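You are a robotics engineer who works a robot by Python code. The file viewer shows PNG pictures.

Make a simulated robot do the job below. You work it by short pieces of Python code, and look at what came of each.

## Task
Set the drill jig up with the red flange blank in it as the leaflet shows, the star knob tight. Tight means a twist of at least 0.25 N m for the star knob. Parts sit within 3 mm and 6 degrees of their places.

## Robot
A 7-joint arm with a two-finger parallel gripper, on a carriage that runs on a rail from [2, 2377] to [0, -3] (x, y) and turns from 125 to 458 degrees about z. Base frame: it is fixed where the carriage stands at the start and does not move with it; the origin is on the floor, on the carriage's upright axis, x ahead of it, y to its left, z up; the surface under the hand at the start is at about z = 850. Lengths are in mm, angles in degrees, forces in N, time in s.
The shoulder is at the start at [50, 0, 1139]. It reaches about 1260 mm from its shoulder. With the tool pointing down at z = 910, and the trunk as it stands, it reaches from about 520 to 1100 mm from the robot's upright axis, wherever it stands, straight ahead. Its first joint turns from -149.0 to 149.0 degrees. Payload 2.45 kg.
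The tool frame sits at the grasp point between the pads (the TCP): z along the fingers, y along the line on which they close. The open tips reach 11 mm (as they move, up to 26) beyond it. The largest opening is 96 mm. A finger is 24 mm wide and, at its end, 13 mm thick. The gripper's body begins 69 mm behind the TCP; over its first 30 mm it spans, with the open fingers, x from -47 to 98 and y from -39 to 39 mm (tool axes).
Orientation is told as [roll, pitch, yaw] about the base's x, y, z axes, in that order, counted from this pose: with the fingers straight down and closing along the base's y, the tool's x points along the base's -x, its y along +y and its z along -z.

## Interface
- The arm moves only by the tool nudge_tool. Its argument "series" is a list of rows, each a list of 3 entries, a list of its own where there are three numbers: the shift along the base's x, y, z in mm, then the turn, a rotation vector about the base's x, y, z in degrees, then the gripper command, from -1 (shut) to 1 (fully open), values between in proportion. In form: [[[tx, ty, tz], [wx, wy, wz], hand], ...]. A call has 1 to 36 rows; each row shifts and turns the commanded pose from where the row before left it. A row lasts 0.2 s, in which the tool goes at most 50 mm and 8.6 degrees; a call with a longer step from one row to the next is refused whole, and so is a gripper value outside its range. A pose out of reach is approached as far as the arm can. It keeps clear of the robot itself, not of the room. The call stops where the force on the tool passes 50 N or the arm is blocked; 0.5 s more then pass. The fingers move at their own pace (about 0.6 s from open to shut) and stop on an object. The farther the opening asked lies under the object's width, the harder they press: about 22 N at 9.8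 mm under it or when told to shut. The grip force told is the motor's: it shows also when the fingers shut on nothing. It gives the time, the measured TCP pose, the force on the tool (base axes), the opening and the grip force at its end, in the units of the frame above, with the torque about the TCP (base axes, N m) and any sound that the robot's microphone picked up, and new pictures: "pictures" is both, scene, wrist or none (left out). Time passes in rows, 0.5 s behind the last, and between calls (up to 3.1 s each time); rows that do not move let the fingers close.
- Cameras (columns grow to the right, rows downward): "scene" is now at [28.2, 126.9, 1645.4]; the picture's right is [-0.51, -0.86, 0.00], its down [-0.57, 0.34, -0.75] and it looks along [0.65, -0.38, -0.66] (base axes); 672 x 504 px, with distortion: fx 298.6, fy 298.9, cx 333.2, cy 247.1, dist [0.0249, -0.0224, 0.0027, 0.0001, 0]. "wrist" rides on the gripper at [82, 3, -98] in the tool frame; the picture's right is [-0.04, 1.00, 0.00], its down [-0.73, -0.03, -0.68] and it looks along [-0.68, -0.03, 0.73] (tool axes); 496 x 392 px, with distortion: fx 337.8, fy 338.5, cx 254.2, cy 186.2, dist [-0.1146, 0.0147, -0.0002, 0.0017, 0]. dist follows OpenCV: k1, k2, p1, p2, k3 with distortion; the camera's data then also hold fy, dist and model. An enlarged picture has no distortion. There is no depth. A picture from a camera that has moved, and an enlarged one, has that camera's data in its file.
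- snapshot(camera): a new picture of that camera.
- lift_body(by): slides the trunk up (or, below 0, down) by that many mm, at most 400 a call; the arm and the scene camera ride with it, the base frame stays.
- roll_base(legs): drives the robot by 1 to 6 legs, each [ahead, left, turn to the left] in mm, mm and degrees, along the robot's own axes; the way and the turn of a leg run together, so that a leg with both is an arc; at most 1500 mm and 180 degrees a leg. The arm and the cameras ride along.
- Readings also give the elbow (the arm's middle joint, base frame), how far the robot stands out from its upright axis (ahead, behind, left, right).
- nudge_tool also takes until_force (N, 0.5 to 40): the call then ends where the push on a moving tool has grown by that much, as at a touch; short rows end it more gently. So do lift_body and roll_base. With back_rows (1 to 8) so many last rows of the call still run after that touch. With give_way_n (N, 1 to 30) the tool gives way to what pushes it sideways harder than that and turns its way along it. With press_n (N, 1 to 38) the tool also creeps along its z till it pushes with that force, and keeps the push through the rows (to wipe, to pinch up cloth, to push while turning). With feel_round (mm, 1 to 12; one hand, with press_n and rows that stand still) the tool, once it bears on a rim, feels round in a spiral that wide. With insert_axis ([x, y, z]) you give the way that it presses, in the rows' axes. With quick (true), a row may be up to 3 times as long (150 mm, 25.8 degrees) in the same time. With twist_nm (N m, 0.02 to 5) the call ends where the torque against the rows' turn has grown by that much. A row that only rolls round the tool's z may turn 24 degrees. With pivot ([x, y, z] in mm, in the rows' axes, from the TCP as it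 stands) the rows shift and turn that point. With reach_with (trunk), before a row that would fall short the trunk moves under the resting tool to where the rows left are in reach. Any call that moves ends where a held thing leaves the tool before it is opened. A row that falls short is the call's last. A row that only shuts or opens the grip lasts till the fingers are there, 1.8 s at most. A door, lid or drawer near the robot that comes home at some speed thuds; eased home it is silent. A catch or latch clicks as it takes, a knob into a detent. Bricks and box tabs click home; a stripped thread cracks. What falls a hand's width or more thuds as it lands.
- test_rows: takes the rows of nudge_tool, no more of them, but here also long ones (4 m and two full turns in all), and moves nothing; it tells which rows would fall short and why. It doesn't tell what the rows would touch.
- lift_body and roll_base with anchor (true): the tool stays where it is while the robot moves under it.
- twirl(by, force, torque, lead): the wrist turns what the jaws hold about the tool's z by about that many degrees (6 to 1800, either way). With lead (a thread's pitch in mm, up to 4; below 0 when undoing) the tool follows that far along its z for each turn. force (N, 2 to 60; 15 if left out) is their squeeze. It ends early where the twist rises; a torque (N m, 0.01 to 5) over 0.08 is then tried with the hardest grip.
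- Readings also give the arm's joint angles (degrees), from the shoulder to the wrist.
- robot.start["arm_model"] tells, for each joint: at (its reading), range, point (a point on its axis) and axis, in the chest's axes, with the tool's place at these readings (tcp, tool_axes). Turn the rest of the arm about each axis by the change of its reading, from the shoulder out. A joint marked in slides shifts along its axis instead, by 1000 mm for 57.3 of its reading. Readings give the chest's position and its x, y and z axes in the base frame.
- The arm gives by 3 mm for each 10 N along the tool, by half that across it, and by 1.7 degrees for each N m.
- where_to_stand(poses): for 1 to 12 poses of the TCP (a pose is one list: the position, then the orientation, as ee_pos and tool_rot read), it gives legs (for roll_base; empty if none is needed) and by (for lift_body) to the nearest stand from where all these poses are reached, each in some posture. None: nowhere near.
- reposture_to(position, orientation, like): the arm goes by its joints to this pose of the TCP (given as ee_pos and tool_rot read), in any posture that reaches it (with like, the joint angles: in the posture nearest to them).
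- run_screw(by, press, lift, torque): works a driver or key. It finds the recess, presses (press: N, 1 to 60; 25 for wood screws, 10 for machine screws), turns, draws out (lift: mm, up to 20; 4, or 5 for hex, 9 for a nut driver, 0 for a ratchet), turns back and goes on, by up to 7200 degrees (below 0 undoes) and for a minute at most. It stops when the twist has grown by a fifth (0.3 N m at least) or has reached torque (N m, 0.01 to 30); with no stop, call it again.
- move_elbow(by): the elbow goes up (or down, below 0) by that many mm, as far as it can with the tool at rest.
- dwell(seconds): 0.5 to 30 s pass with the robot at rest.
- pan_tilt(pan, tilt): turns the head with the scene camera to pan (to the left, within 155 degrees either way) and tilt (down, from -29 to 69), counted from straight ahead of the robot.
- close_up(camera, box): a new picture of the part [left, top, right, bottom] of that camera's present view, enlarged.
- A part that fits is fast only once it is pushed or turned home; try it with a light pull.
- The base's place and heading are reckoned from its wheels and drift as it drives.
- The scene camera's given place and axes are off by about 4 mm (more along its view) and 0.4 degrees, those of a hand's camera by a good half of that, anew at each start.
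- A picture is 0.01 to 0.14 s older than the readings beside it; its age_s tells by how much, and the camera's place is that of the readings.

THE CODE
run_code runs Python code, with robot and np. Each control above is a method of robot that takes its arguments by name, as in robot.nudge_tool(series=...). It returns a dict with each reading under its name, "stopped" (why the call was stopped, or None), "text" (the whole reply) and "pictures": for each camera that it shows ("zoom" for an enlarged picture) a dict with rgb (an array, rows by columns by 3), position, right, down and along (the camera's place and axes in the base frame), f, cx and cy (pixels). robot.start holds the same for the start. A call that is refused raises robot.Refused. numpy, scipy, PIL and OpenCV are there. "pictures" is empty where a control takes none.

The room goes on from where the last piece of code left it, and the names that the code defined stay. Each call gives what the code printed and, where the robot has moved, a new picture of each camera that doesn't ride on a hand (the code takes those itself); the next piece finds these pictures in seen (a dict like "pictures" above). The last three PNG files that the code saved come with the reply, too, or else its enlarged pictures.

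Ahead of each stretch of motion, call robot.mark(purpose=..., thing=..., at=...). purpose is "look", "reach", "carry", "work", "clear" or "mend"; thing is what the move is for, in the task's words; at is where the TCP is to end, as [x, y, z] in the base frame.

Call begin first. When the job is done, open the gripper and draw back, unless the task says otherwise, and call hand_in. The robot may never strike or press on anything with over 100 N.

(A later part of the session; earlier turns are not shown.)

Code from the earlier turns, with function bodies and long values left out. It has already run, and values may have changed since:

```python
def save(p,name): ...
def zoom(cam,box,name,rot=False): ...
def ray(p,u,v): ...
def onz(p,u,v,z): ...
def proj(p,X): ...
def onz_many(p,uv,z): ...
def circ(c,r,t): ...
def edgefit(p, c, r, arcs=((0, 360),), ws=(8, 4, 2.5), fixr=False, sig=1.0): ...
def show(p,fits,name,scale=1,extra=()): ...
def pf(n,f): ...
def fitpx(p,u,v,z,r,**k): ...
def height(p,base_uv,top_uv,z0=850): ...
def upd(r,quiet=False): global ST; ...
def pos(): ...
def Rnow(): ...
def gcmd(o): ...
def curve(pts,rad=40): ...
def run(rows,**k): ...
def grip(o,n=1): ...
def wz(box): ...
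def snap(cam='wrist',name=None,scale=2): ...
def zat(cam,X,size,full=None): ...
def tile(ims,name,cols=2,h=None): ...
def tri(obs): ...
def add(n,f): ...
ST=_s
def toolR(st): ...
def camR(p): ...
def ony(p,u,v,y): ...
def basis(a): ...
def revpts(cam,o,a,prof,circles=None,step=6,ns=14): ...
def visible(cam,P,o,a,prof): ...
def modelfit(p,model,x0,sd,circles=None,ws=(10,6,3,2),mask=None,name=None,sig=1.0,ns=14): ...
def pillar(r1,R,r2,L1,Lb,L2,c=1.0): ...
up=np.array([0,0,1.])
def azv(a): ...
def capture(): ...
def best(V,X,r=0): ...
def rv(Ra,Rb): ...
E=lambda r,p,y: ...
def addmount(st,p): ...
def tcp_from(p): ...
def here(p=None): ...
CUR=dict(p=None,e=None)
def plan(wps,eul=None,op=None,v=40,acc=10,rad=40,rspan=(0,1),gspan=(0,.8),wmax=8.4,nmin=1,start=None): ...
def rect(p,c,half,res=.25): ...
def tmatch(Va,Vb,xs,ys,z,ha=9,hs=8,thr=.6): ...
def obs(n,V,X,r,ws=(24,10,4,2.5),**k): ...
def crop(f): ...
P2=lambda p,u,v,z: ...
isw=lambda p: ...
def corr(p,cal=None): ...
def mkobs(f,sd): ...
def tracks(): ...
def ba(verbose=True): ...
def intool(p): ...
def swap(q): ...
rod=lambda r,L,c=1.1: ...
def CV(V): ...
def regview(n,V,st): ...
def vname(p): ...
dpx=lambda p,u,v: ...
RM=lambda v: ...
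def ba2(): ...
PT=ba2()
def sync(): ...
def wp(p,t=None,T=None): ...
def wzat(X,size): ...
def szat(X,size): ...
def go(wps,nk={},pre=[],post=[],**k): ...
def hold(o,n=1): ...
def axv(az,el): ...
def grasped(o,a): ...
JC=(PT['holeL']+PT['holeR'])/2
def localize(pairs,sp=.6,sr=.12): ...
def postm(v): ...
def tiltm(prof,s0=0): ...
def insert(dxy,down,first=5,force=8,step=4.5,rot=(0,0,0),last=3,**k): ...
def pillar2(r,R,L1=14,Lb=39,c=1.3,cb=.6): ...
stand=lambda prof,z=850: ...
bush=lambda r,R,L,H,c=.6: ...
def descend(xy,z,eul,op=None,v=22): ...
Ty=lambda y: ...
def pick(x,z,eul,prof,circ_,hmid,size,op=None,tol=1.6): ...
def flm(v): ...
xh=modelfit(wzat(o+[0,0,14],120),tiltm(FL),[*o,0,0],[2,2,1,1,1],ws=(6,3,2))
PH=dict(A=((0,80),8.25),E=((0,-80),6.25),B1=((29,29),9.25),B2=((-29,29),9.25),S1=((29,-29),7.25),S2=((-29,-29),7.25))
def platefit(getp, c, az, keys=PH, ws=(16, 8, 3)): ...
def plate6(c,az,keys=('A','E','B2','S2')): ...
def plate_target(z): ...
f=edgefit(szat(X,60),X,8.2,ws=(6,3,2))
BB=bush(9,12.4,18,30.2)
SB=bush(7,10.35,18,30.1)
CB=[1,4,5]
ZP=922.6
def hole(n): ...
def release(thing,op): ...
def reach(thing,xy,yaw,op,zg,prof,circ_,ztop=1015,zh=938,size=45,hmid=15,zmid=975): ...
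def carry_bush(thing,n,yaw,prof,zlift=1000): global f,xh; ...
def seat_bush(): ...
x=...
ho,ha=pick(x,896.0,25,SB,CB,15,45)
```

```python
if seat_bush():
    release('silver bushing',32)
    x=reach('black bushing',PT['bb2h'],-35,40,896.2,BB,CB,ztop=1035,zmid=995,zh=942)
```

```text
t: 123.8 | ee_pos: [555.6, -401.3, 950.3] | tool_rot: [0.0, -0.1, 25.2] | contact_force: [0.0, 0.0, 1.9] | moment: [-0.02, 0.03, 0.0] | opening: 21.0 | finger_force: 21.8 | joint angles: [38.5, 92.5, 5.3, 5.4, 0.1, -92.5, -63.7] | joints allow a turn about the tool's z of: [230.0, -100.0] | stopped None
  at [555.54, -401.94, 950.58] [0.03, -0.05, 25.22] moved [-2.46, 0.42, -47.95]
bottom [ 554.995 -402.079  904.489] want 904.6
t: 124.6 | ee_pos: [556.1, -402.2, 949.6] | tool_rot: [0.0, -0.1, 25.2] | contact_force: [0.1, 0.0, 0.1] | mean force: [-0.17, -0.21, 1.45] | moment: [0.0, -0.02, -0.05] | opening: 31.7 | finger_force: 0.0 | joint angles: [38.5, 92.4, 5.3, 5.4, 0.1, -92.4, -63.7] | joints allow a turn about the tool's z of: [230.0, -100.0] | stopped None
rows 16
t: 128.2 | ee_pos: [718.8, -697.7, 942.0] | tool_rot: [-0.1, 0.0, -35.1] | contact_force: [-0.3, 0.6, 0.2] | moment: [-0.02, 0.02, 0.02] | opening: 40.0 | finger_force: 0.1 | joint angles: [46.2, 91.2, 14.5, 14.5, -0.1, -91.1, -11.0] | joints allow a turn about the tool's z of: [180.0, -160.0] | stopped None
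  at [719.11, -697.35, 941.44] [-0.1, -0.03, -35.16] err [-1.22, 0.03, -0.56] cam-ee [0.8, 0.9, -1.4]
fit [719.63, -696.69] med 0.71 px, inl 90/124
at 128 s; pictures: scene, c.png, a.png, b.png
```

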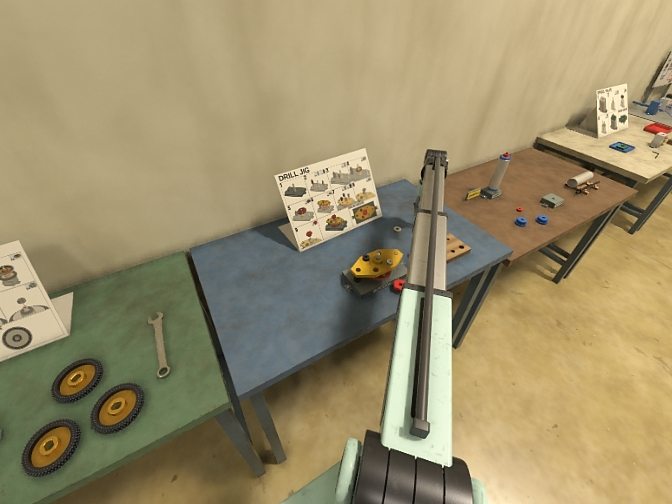

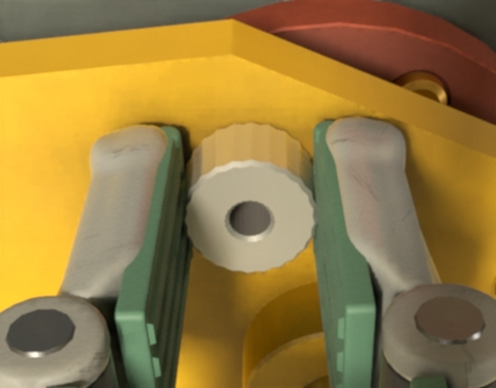

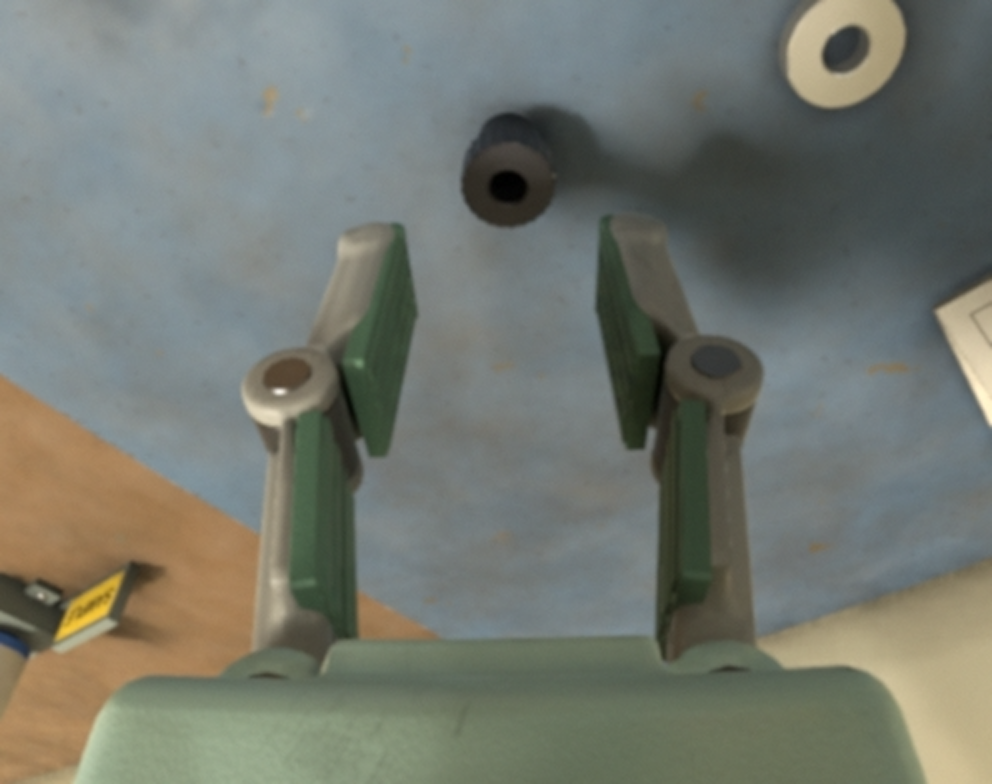

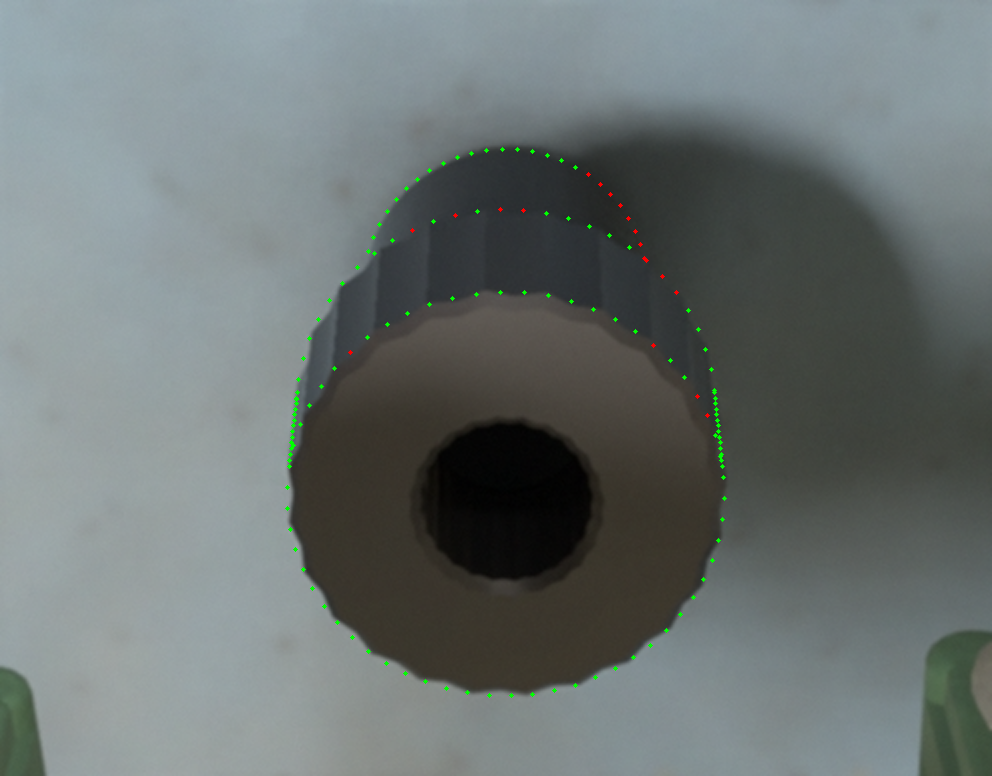

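```python
ho,ha=pick(x,895.8,-35,BB,CB,15,45)
if ho is not None and 21<ST['opening']<26:
    carry_bush('black bushing','B2',-45,BB,1015)
```

```text
rows 5
t: 129.6 | ee_pos: [719.5, -696.7, 895.5] | tool_rot: [-0.1, -0.2, -35.0] | contact_force: [0.2, -0.3, 0.6] | moment: [-0.01, -0.04, 0.0] | opening: 40.0 | finger_force: 0.0 | joint angles: [46.1, 88.5, 14.5, 14.5, -0.1, -88.4, -10.9] | joints allow a turn about the tool's z of: [180.0, -160.0] | stopped None
  at [719.54, -696.39, 895.99] [-0.1, -0.07, -35.11] err [-0.09, 0.3, 0.19] cam-ee [0.1, 0.8, 1.2]
fit [718.79, -695.98] med 0.85 px, inl 74/123
offset in tool [ 0.849 -0.102 -0.001]
t: 130.4 | ee_pos: [719.4, -696.7, 895.3] | tool_rot: [-0.1, 0.0, -35.2] | contact_force: [-0.3, 0.5, -0.6] | mean force: [-0.04, 0.07, 0.12] | moment: [0.0, 0.03, 0.0] | opening: 23.2 | finger_force: 22.6 | joint angles: [46.1, 88.5, 14.5, 14.5, -0.1, -88.4, -10.9] | joints allow a turn about the tool's z of: [180.0, -160.0] | stopped None
fit [719.48, -696.41, 848.42, 0.55, -0.85] med 0.76 px, inl 89/123
(array([-0.069,  0.112, 47.367]), array([-0.016, -0.009, -1.   ]))
rows 19
t: 134.7 | ee_pos: [556.1, -344.5, 1000.2] | tool_rot: [0.0, -0.2, -44.9] | contact_force: [-0.3, 0.6, -0.6] | moment: [-0.02, -0.03, -0.01] | opening: 23.2 | finger_force: 21.9 | joint angles: [34.2, 97.3, 4.5, 4.5, -0.1, -97.1, 10.7] | joints allow a turn about the tool's z of: [160.0, -180.0] | stopped None
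  at [555.81, -344.37, 1000.18] [-0.01, -0.15, -44.96] err [0.11, -0.67, 0.21] cam-ee [-0.7, 0.3, -0.0]
fit [556.45, -344.66, 952.63, -0.2, -0.35] med 0.20 px, inl 72/78
[ 556.019 -344.435  952.815]
B2 [554.66, -343.39, 921.6] r 9.18 rms 0.02 n 86/90
offset [-1.787  1.264]
at 135 s; pictures: scene, a.png, b.png
```

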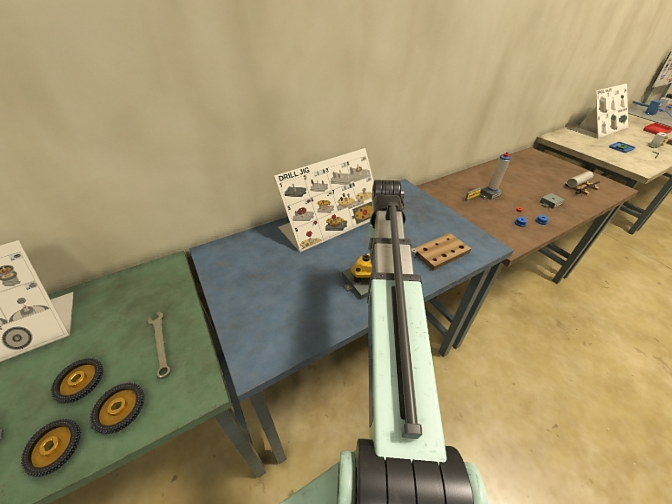

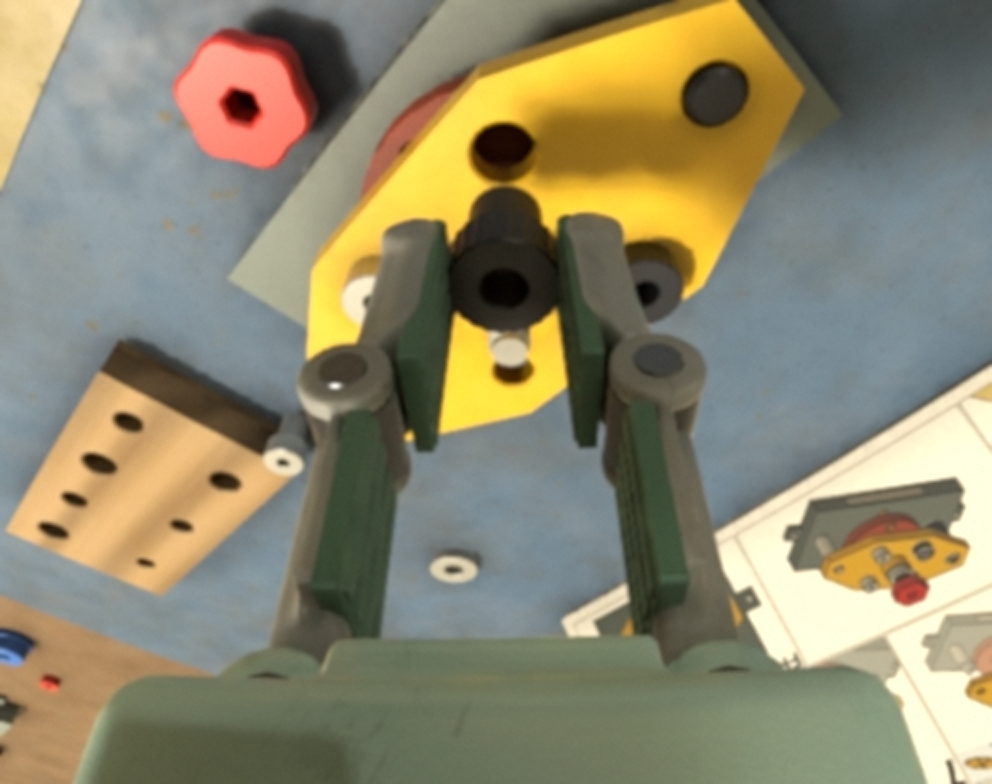

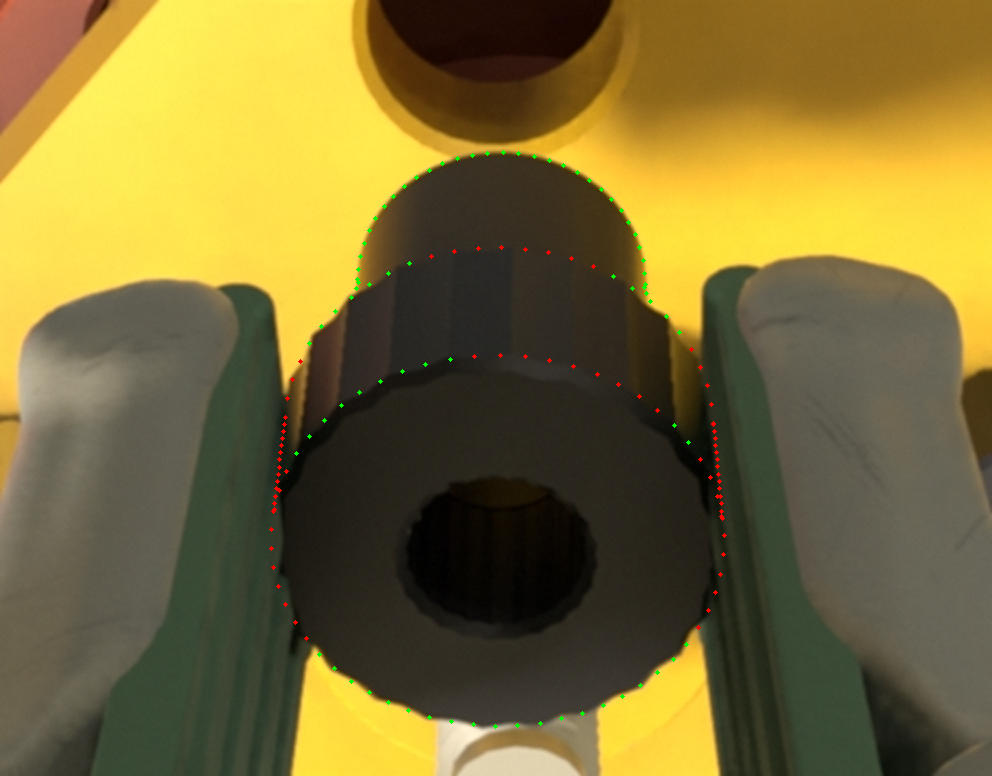

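```python
KW=wzat([487,-405,868],70)
f['c'][:2]=xh[:2]+[-1.3,.8]; xh[2]+=.8; ho[2]-=.8
if seat_bush():
    release('black bushing',34)
    x=reach('silver bushing',PT['sb1'],-90,34,896.2,SB,CB,ztop=1038,zmid=1000,zh=942)
```

```text
t: 137.4 | ee_pos: [554.3, -343.4, 950.7] | tool_rot: [-0.1, -0.2, -44.9] | contact_force: [-0.8, -2.1, -0.6] | moment: [-0.06, 0.02, -0.01] | opening: 23.2 | finger_force: 22.3 | joint angles: [34.1, 92.7, 4.3, 4.3, -0.2, -92.5, 10.8] | joints allow a turn about the tool's z of: [160.0, -180.0] | stopped None
  at [554.68, -343.04, 950.71] [-0.16, -0.17, -44.88] moved [-1.13, 1.33, -49.47]
bottom [ 554.816 -343.206  904.144] want 904.6
t: 138.2 | ee_pos: [556.6, -343.6, 950.2] | tool_rot: [0.2, -0.2, -44.8] | contact_force: [0.0, -0.5, 0.0] | mean force: [-0.29, -0.8, 0.56] | moment: [0.0, -0.01, 0.02] | opening: 33.6 | finger_force: 0.1 | joint angles: [34.2, 92.6, 4.3, 4.3, 0.1, -92.4, 10.7] | joints allow a turn about the tool's z of: [160.0, -180.0] | stopped None
rows 14
t: 141.4 | ee_pos: [596.9, -557.0, 942.0] | tool_rot: [-0.1, -0.1, -89.8] | contact_force: [-0.1, 0.7, -0.1] | moment: [0.01, 0.03, 0.01] | opening: 33.6 | finger_force: 0.1 | joint angles: [45.5, 91.5, 9.2, 9.2, -0.1, -91.5, 44.4] | joints allow a turn about the tool's z of: [120.0, -210.0] | stopped None
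  at [596.89, -556.84, 941.96] [-0.11, -0.08, -89.87] err [-0.4, 1.0, -0.04] cam-ee [-0.0, 0.4, -0.1]
fit [597.12, -556.95] med 0.66 px, inl 105/130
at 141 s; pictures: scene, c.png, a.png, b.png
```

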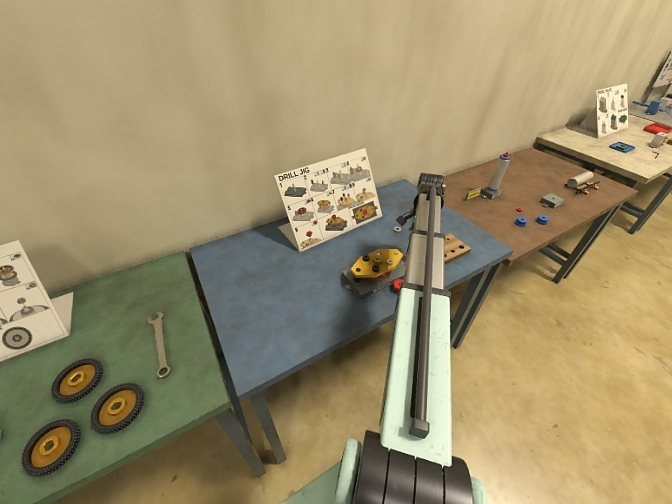

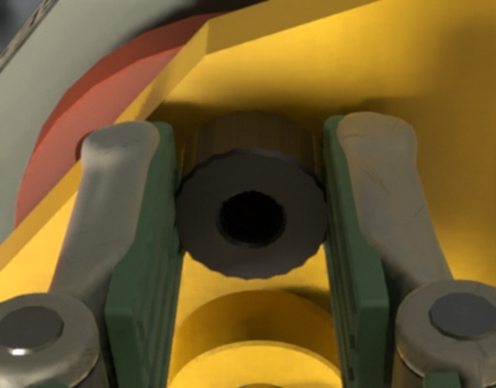

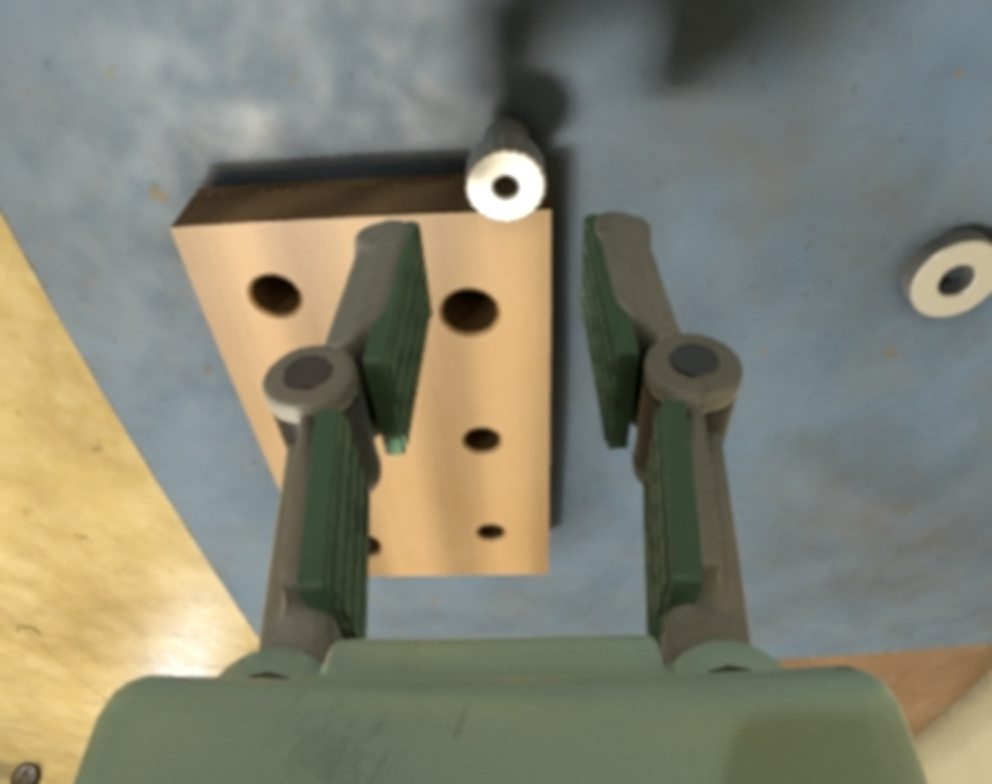

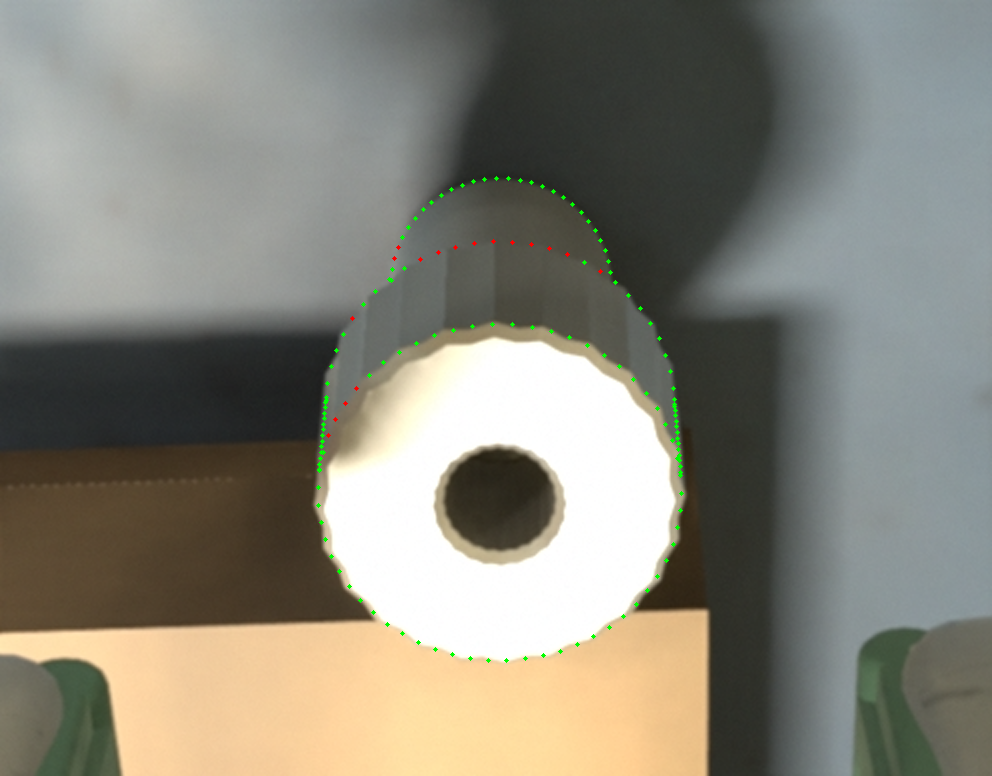

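```python
print('block edge',P2(wp(CUR['full']),551,209,874),P2(wp(CUR['full']),173,227,874))
descend(x+[0,4.2],896.0,-90)
x=modelfit(wzat([x[0],x[1],865],45),stand(SB),x[:2],[3,3],circles=CB,ws=(16,8,4,2),name='c.png')
d=CUR['T'].T@np.r_[x-CUR['p'][:2],0]; print('offset in tool',d)
if abs(d[1])<1.6 and abs(d[0])<7:
    grip(0); sync()
    xh=modelfit(wzat([x[0],x[1],865],45),tiltm(SB),[x[0],x[1],850,0,0],[2,2,.1,.7,.7],circles=CB,ws=(16,8,4,2),name='c.png')
    ho,ha=grasped(xh[:3],np.array([xh[3],xh[4],57.3])/57.3); print(ho,ha)
    if 18<ST['opening']<22:
        h=hole('S1'); yaw=-50; g=np.r_[h[:2],ZP+30]-Ty(yaw)@ho; p=CUR['p'].copy()
        robot.mark(purpose='carry',thing='silver bushing',at=(g-[0,0,48]).tolist())
        go([np.r_[p[:2]+[0,8],1012],np.r_[g[:2],1024],g],eul=yaw,v=32,acc=6,rad=[45,22],rspan=(.2,.92))
        show(CUR['full'],[],'a.png',2)
        o=CUR['p']+CUR['T']@ho; ty=CUR['T'][:,1]
        xh=modelfit(wzat(o+[0,0,15],45),tiltm(SB),[*o,0,0],[2,2,.2,.5,.5],circles=CB,ws=(12,6,3,2),mask=lambda P,q:np.abs((P-o)@ty)<9,name='b.png'); print(o)
        f=edgefit(wzat(h,30),h,7.2,ws=(20,8,3));pf('S1',f); print('offset',f['c'][:2]-xh[:2])
```

```text
block edge [ 609.191 -567.076  874.   ] [ 500.205 -567.298  874.   ]
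rows 5
t: 142.8 | ee_pos: [596.0, -553.1, 896.1] | tool_rot: [-0.1, -0.1, -89.8] | contact_force: [0.1, -0.3, 0.0] | moment: [0.04, -0.01, 0.03] | opening: 33.6 | finger_force: 0.1 | joint angles: [45.3, 88.1, 9.1, 9.1, -0.1, -88.1, 44.6] | joints allow a turn about the tool's z of: [120.0, -210.0] | stopped None
  at [596.11, -553.14, 895.98] [-0.07, -0.05, -89.85] err [-1.01, -0.39, -0.02] cam-ee [0.3, -0.1, -0.3]
fit [597.16, -556.8] med 0.55 px, inl 117/145
offset in tool [-3.665  1.039  0.002]
t: 143.6 | ee_pos: [595.9, -553.1, 896.2] | tool_rot: [-0.1, -0.1, -89.8] | contact_force: [0.5, 0.6, 0.7] | mean force: [-0.02, -0.14, 0.01] | moment: [0.0, 0.03, 0.02] | opening: 19.7 | finger_force: 22.3 | joint angles: [45.3, 88.1, 9.1, 9.1, -0.1, -88.1, 44.6] | joints allow a turn about the tool's z of: [120.0, -210.0] | stopped None
fit [596.12, -556.75, 849.9, -0.88, -1.24] med 0.83 px, inl 80/136
[-3.613  0.145 46.186] [-0.022 -0.017 -1.   ]
rows 14
t: 146.8 | ee_pos: [610.9, -399.3, 999.2] | tool_rot: [0.1, -0.1, -50.6] | contact_force: [0.4, -0.1, -0.5] | moment: [-0.06, -0.02, -0.01] | opening: 19.7 | finger_force: 21.5 | joint angles: [35.4, 96.3, 6.7, 6.7, 0.0, -96.2, 15.1] | joints allow a turn about the tool's z of: [150.0, -180.0] | stopped None
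  at [610.93, -399.59, 998.92] [0.06, -0.08, -50.61] err [-0.35, -0.49, 0.13] cam-ee [0.1, -0.7, -0.7]
fit [613.56, -402.62, 952.61, -0.25, 0.14] med 0.23 px, inl 83/85
[ 613.419 -402.311  952.734]
S1 [613.18, -401.8, 921.6] r 7.21 rms 0.01 n 90/90
offset [-0.384  0.814]
at 147 s; pictures: scene, c.png, a.png, b.png
```

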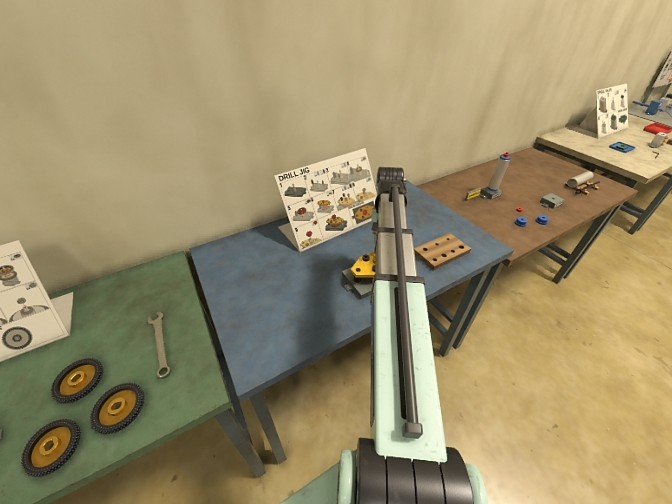

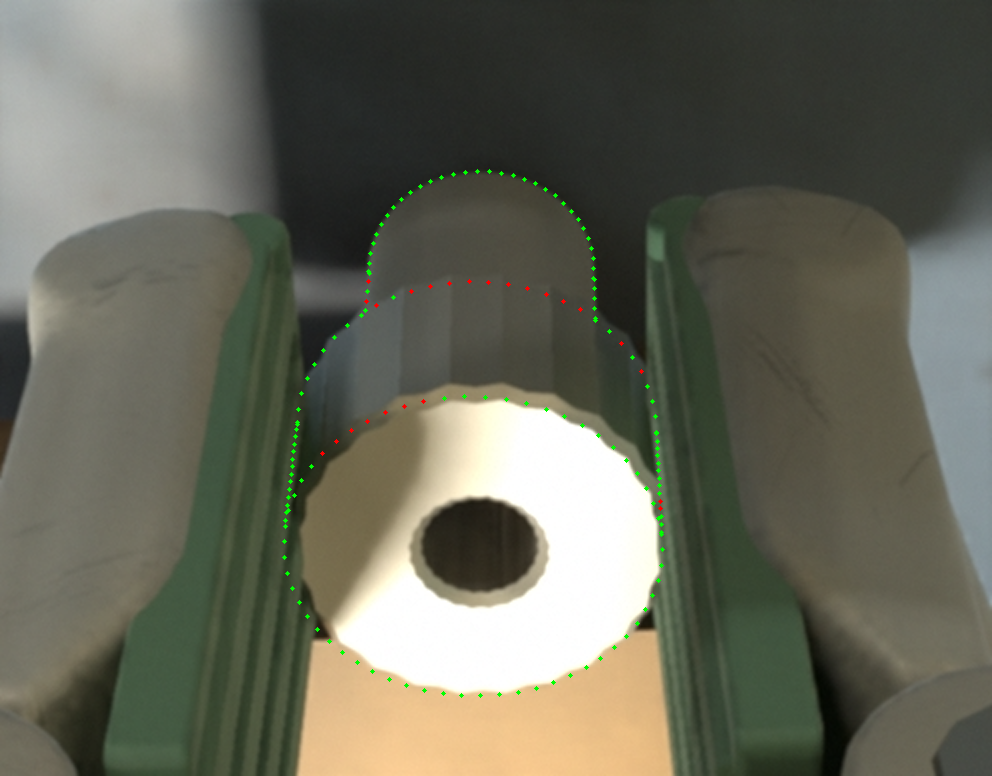

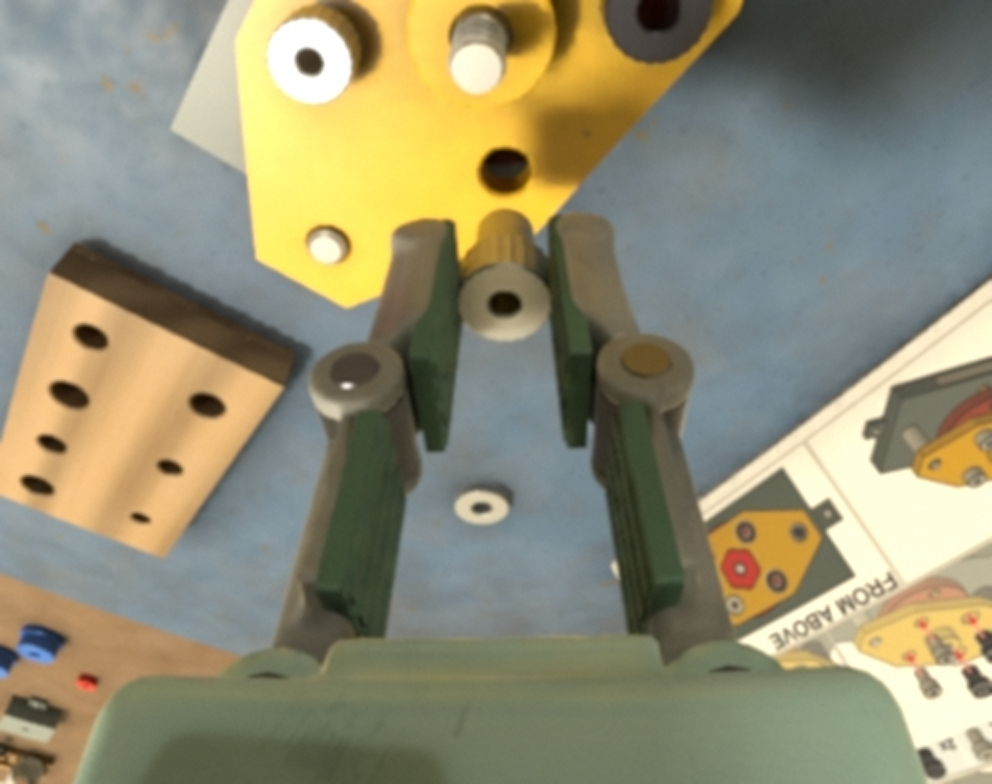

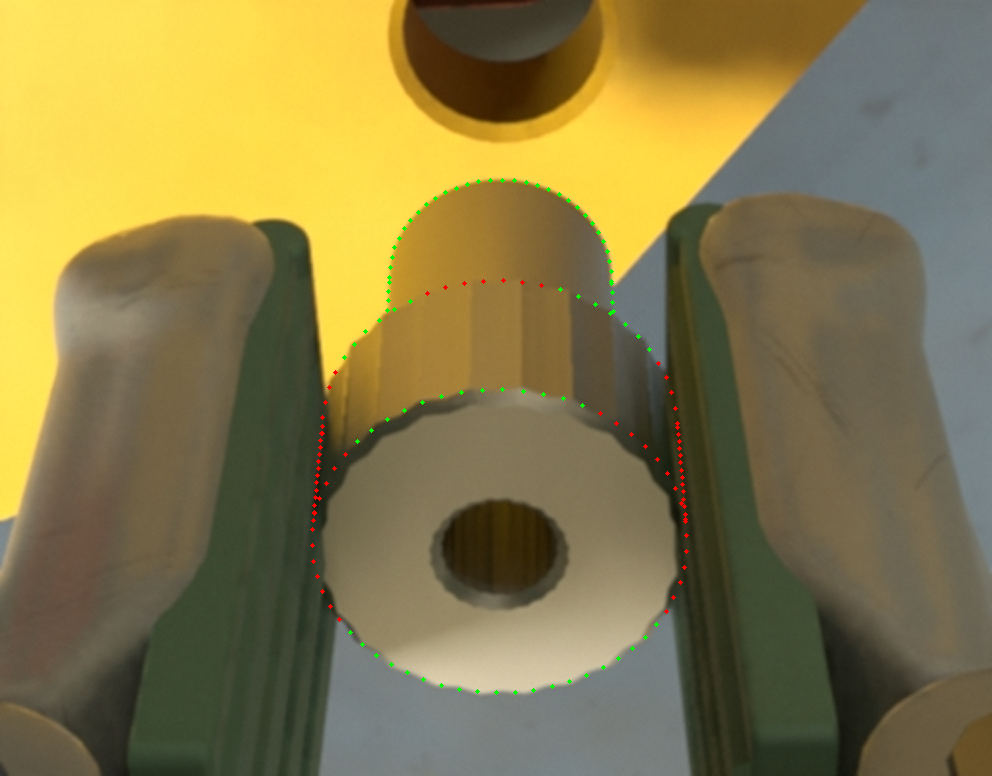

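```python
WS=rod(15,8,.7)
if seat_bush():
    release('silver bushing',32)
    x=reach('washer',PT['washerh'],-25,44,877.5,WS,[1,2],ztop=1025,zmid=985,zh=922,hmid=4,size=40)
    xw=modelfit(wzat([x[0],x[1],854],40),lambda v:(np.array([v[0],v[1],850]),up,rod(v[2],v[3],.7)),[x[0],x[1],15,8],[3,3,1,1],circles=[1,2],name='b.png',ws=(10,6,3,2))
```

```text
t: 149.4 | ee_pos: [611.6, -399.3, 951.0] | tool_rot: [0.0, -0.1, -50.0] | contact_force: [0.2, -0.5, 1.2] | moment: [-0.01, -0.01, -0.02] | opening: 19.7 | finger_force: 22.0 | joint angles: [35.4, 92.3, 6.6, 6.6, 0.0, -92.3, 14.7] | joints allow a turn about the tool's z of: [150.0, -180.0] | stopped None
  at [611.65, -398.69, 950.91] [0.01, -0.01, -50.05] moved [0.72, 0.9, -48.0]
bottom [ 614.096 -401.367  904.727] want 904.6
t: 149.9 | ee_pos: [610.6, -398.1, 949.9] | tool_rot: [0.0, -0.1, -50.0] | contact_force: [0.1, 0.3, 0.0] | mean force: [0.21, 0.26, 0.95] | moment: [-0.01, 0.01, -0.02] | opening: 31.9 | finger_force: 0.0 | joint angles: [35.4, 92.3, 6.6, 6.6, 0.0, -92.2, 14.7] | joints allow a turn about the tool's z of: [150.0, -180.0] | stopped None
rows 14
t: 153.1 | ee_pos: [753.1, -609.0, 922.1] | tool_rot: [0.3, 0.0, -25.0] | contact_force: [0.5, 0.8, 0.3] | moment: [0.0, -0.01, -0.01] | opening: 43.9 | finger_force: 0.1 | joint angles: [41.0, 90.0, 13.4, 13.4, 0.3, -90.0, -16.0] | joints allow a turn about the tool's z of: [180.0, -150.0] | stopped None
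  at [752.61, -608.77, 921.93] [0.26, -0.03, -25.02] err [1.61, -1.45, -0.07] cam-ee [-1.2, 0.6, -0.4]
fit [751.75, -606.59] med 0.83 px, inl 39/63
fit [753.46, -607.97, 16.66, 1.45] med 0.17 px, inl 140/144
at 153 s; pictures: scene, c.png, a.png, b.png
```

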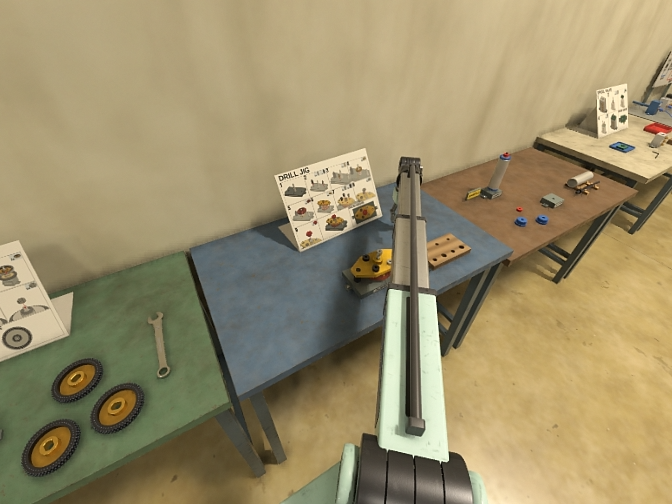

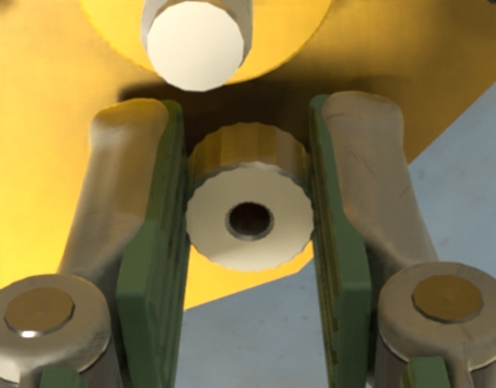

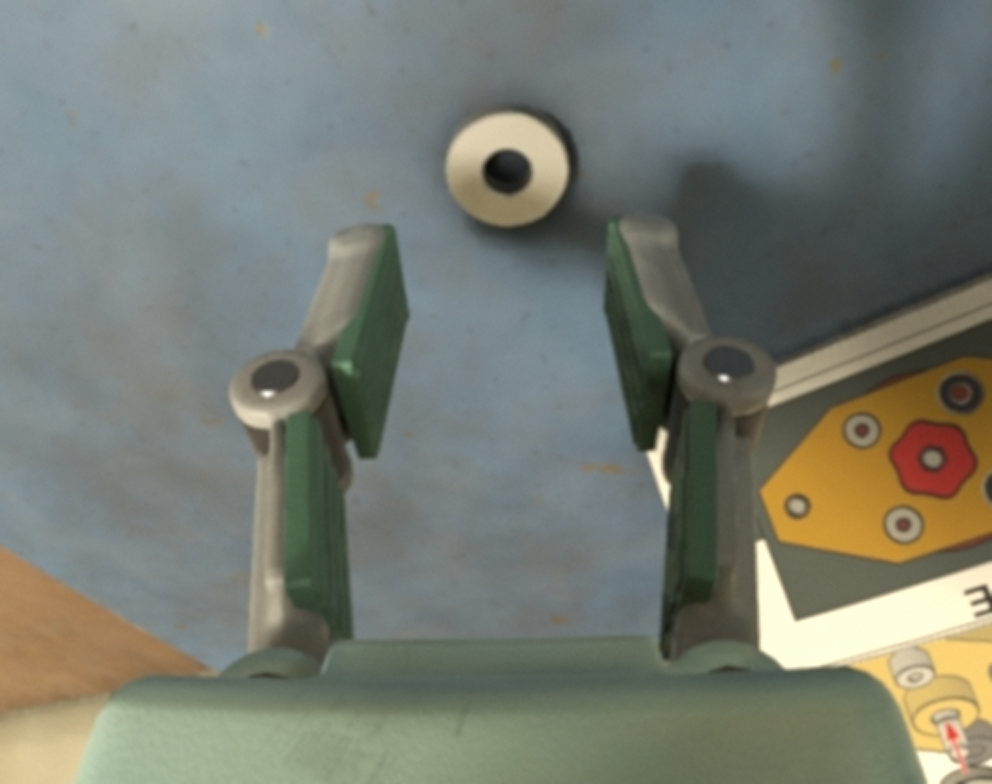

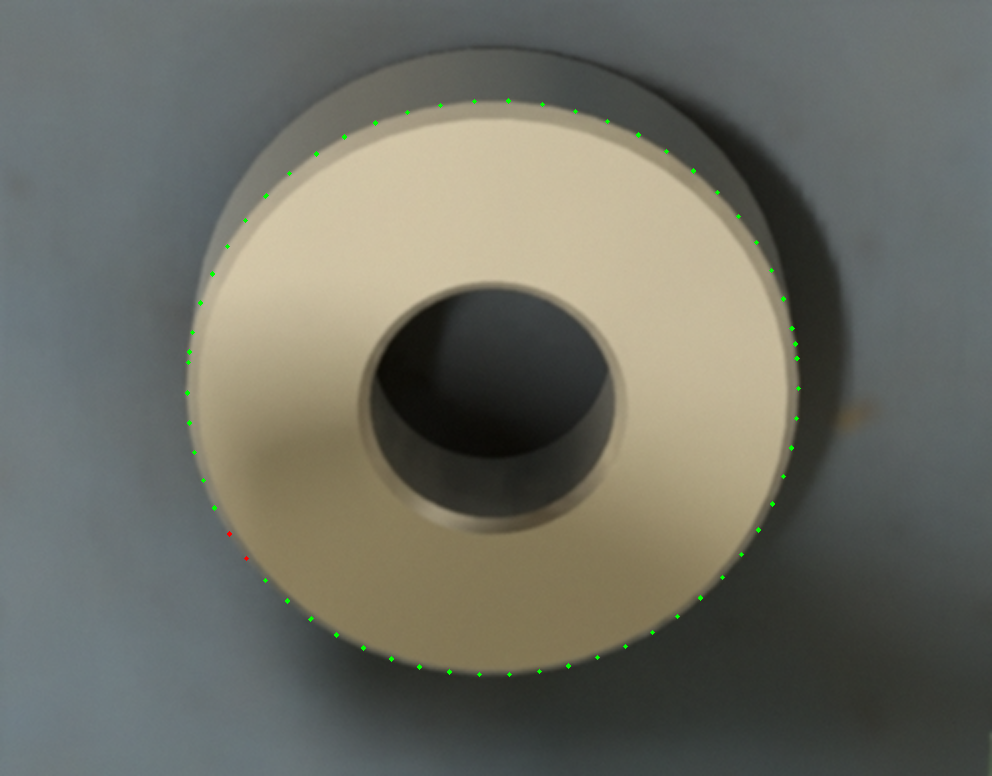

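```python
xw=modelfit(wzat([x[0],x[1],854],40),lambda v:(np.array([v[0],v[1],850]),up,rod(v[2],v[3],.7)),[750.6,-606.5,16,8],[3,3,.3,.5],circles=[1,2],name='b.png',ws=(8,4,2))
assert 6.5<xw[3]<9.5
WS=rod(16,8,.7)
ho,ha=pick(xw[:2],877.4,-25,WS,[1,2],4,45)
```

```text
fit [750.53, -606.51, 16.0, 8.09] med 0.18 px, inl 111/115
rows 5
t: 154.5 | ee_pos: [750.3, -606.8, 877.0] | tool_rot: [-0.2, -0.1, -25.0] | contact_force: [-0.3, 0.1, 0.0] | moment: [-0.01, 0.0, 0.0] | opening: 43.9 | finger_force: 0.1 | joint angles: [40.8, 87.2, 13.4, 13.4, -0.2, -87.1, -15.8] | joints allow a turn about the tool's z of: [180.0, -150.0] | stopped None
  at [750.3, -606.46, 877.24] [-0.25, -0.04, -25.02] err [-0.23, 0.04, -0.16] cam-ee [-0.0, 0.8, 0.6]
fit [750.57, -606.8] med 0.31 px, inl 112/116
offset in tool [-0.386 -0.196  0.001]
t: 155.2 | ee_pos: [750.2, -606.9, 876.9] | tool_rot: [-0.2, -0.2, -25.0] | contact_force: [-0.4, 0.0, -0.3] | mean force: [-0.14, -0.24, 0.66] | moment: [-0.01, 0.01, -0.01] | opening: 32.0 | finger_force: 21.7 | joint angles: [40.8, 87.2, 13.4, 13.4, -0.2, -87.1, -15.8] | joints allow a turn about the tool's z of: [180.0, -150.0] | stopped None
fit [750.53, -606.8, 850.1, -0.1, 0.31] med 0.28 px, inl 93/112
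(array([-0.361,  0.012, 27.011]), array([ 0.002, -0.   , -1.   ]))
at 155 s; pictures: scene, b.png, a.png
```

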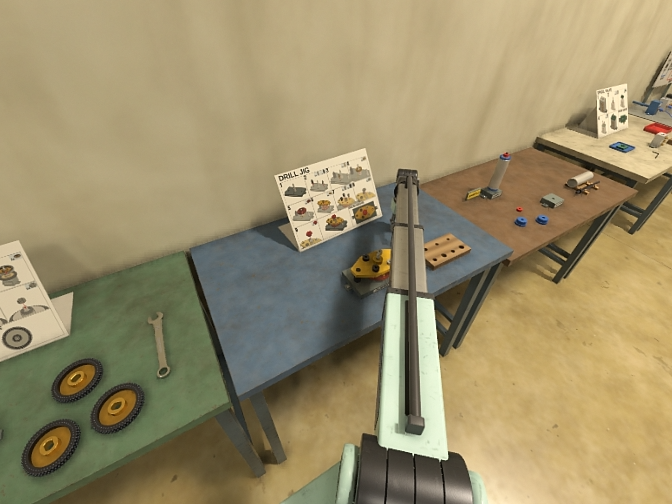

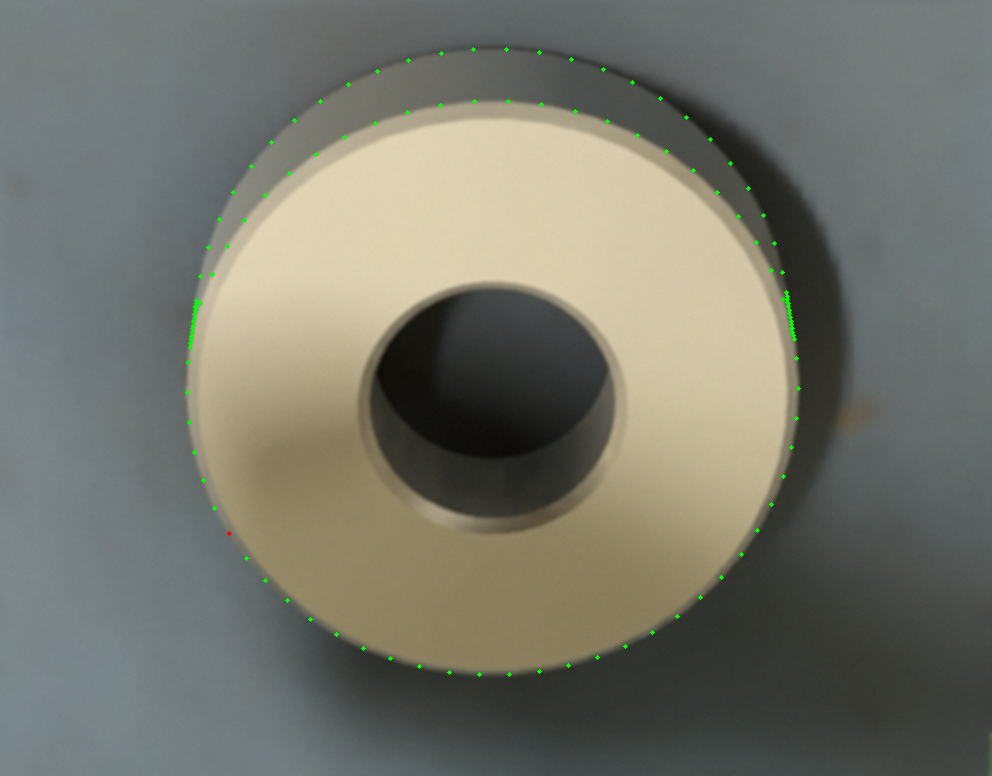

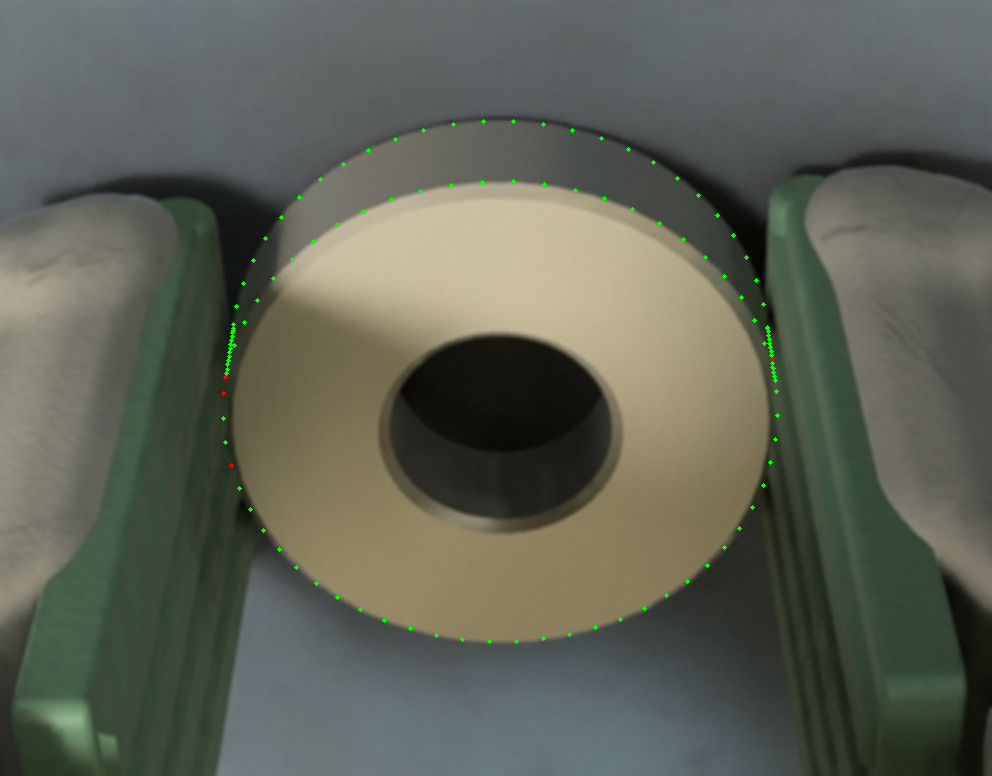

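```python
def locjig(keys=('pA','pE','B2','S2')):
    LM=dict(pA=(np.r_[PT['holeL'][:2],925.0],6.6),pE=(np.r_[PT['holeR'][:2],925.0],4.6))
    for n in('B1','B2','S1','S2'): LM[n]=(np.r_[hole(n)[:2]+[0,.15],ZP+11.3],4.7 if n[0]=='B' else 3.15)
    prs=[]
    for n in keys:
        X,r=LM[n]; f=edgefit(wzat(X,26),X,r,ws=(12,6,3)); pf(n,f); prs.append((f,X))
    tile([crop(f) for f,_ in prs],'b.png',4); localize(prs)
g=np.r_[JC[:2],973]-Ty(0)@ho; p=CUR['p'].copy()
robot.mark(purpose='carry',thing='washer',at=(g-[0,0,36]).tolist())
go([np.r_[p[:2],995],np.r_[g[:2],1024],g],eul=0,v=38,acc=6,rad=[75,30],rspan=(.1,.9))
show(CUR['full'],[],'a.png',2)
locjig()
o=CUR['p']+CUR['T']@ho
xh=modelfit(wzat(o+[0,0,4],45),tiltm(WS),[*o,0,0],[2,2,.2,1,1],circles=[1,2],ws=(8,4,2),name='c.png'); print(o,JC[:2]-xh[:2])
```

```text
rows 17
t: 159.1 | ee_pos: [584.4, -373.4, 1002.4] | tool_rot: [0.0, 0.4, -0.1] | contact_force: [0.4, 0.4, -1.1] | moment: [-0.03, 0.01, 0.0] | opening: 32.0 | finger_force: 21.5 | joint angles: [34.8, 96.9, 5.6, 5.7, -0.2, -97.1, -34.9] | joints allow a turn about the tool's z of: [200.0, -130.0] | stopped None
  at [584.5, -372.92, 1001.59] [0.01, 0.42, -0.1] err [0.09, -0.19, 1.58] cam-ee [0.3, 1.2, -2.0]
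pA [585.88, -292.74, 925.0] r 6.55 rms 0.02 n 85/90
pE [585.31, -454.03, 925.0] r 4.55 rms 0.01 n 77/90
B2 [556.43, -343.69, 933.9] r 4.88 rms 0.04 n 90/90
S2 [555.95, -402.5, 933.9] r 3.19 rms 0.02 n 90/90
localized [584.32, -372.33, 1000.57] [0.03, 0.44, -0.01] shift [-0.18, 0.59, -1.02, 0.01, 0.03, 0.09] res [0.14, 0.11, 0.23, 0.34]
fit [584.37, -372.33, 973.6, 0.64, 0.05] med 0.36 px, inl 89/111
[ 584.468 -372.309  973.56 ] [ 0.408 -0.394]
at 159 s; pictures: scene, a.png, b.png, c.png
```

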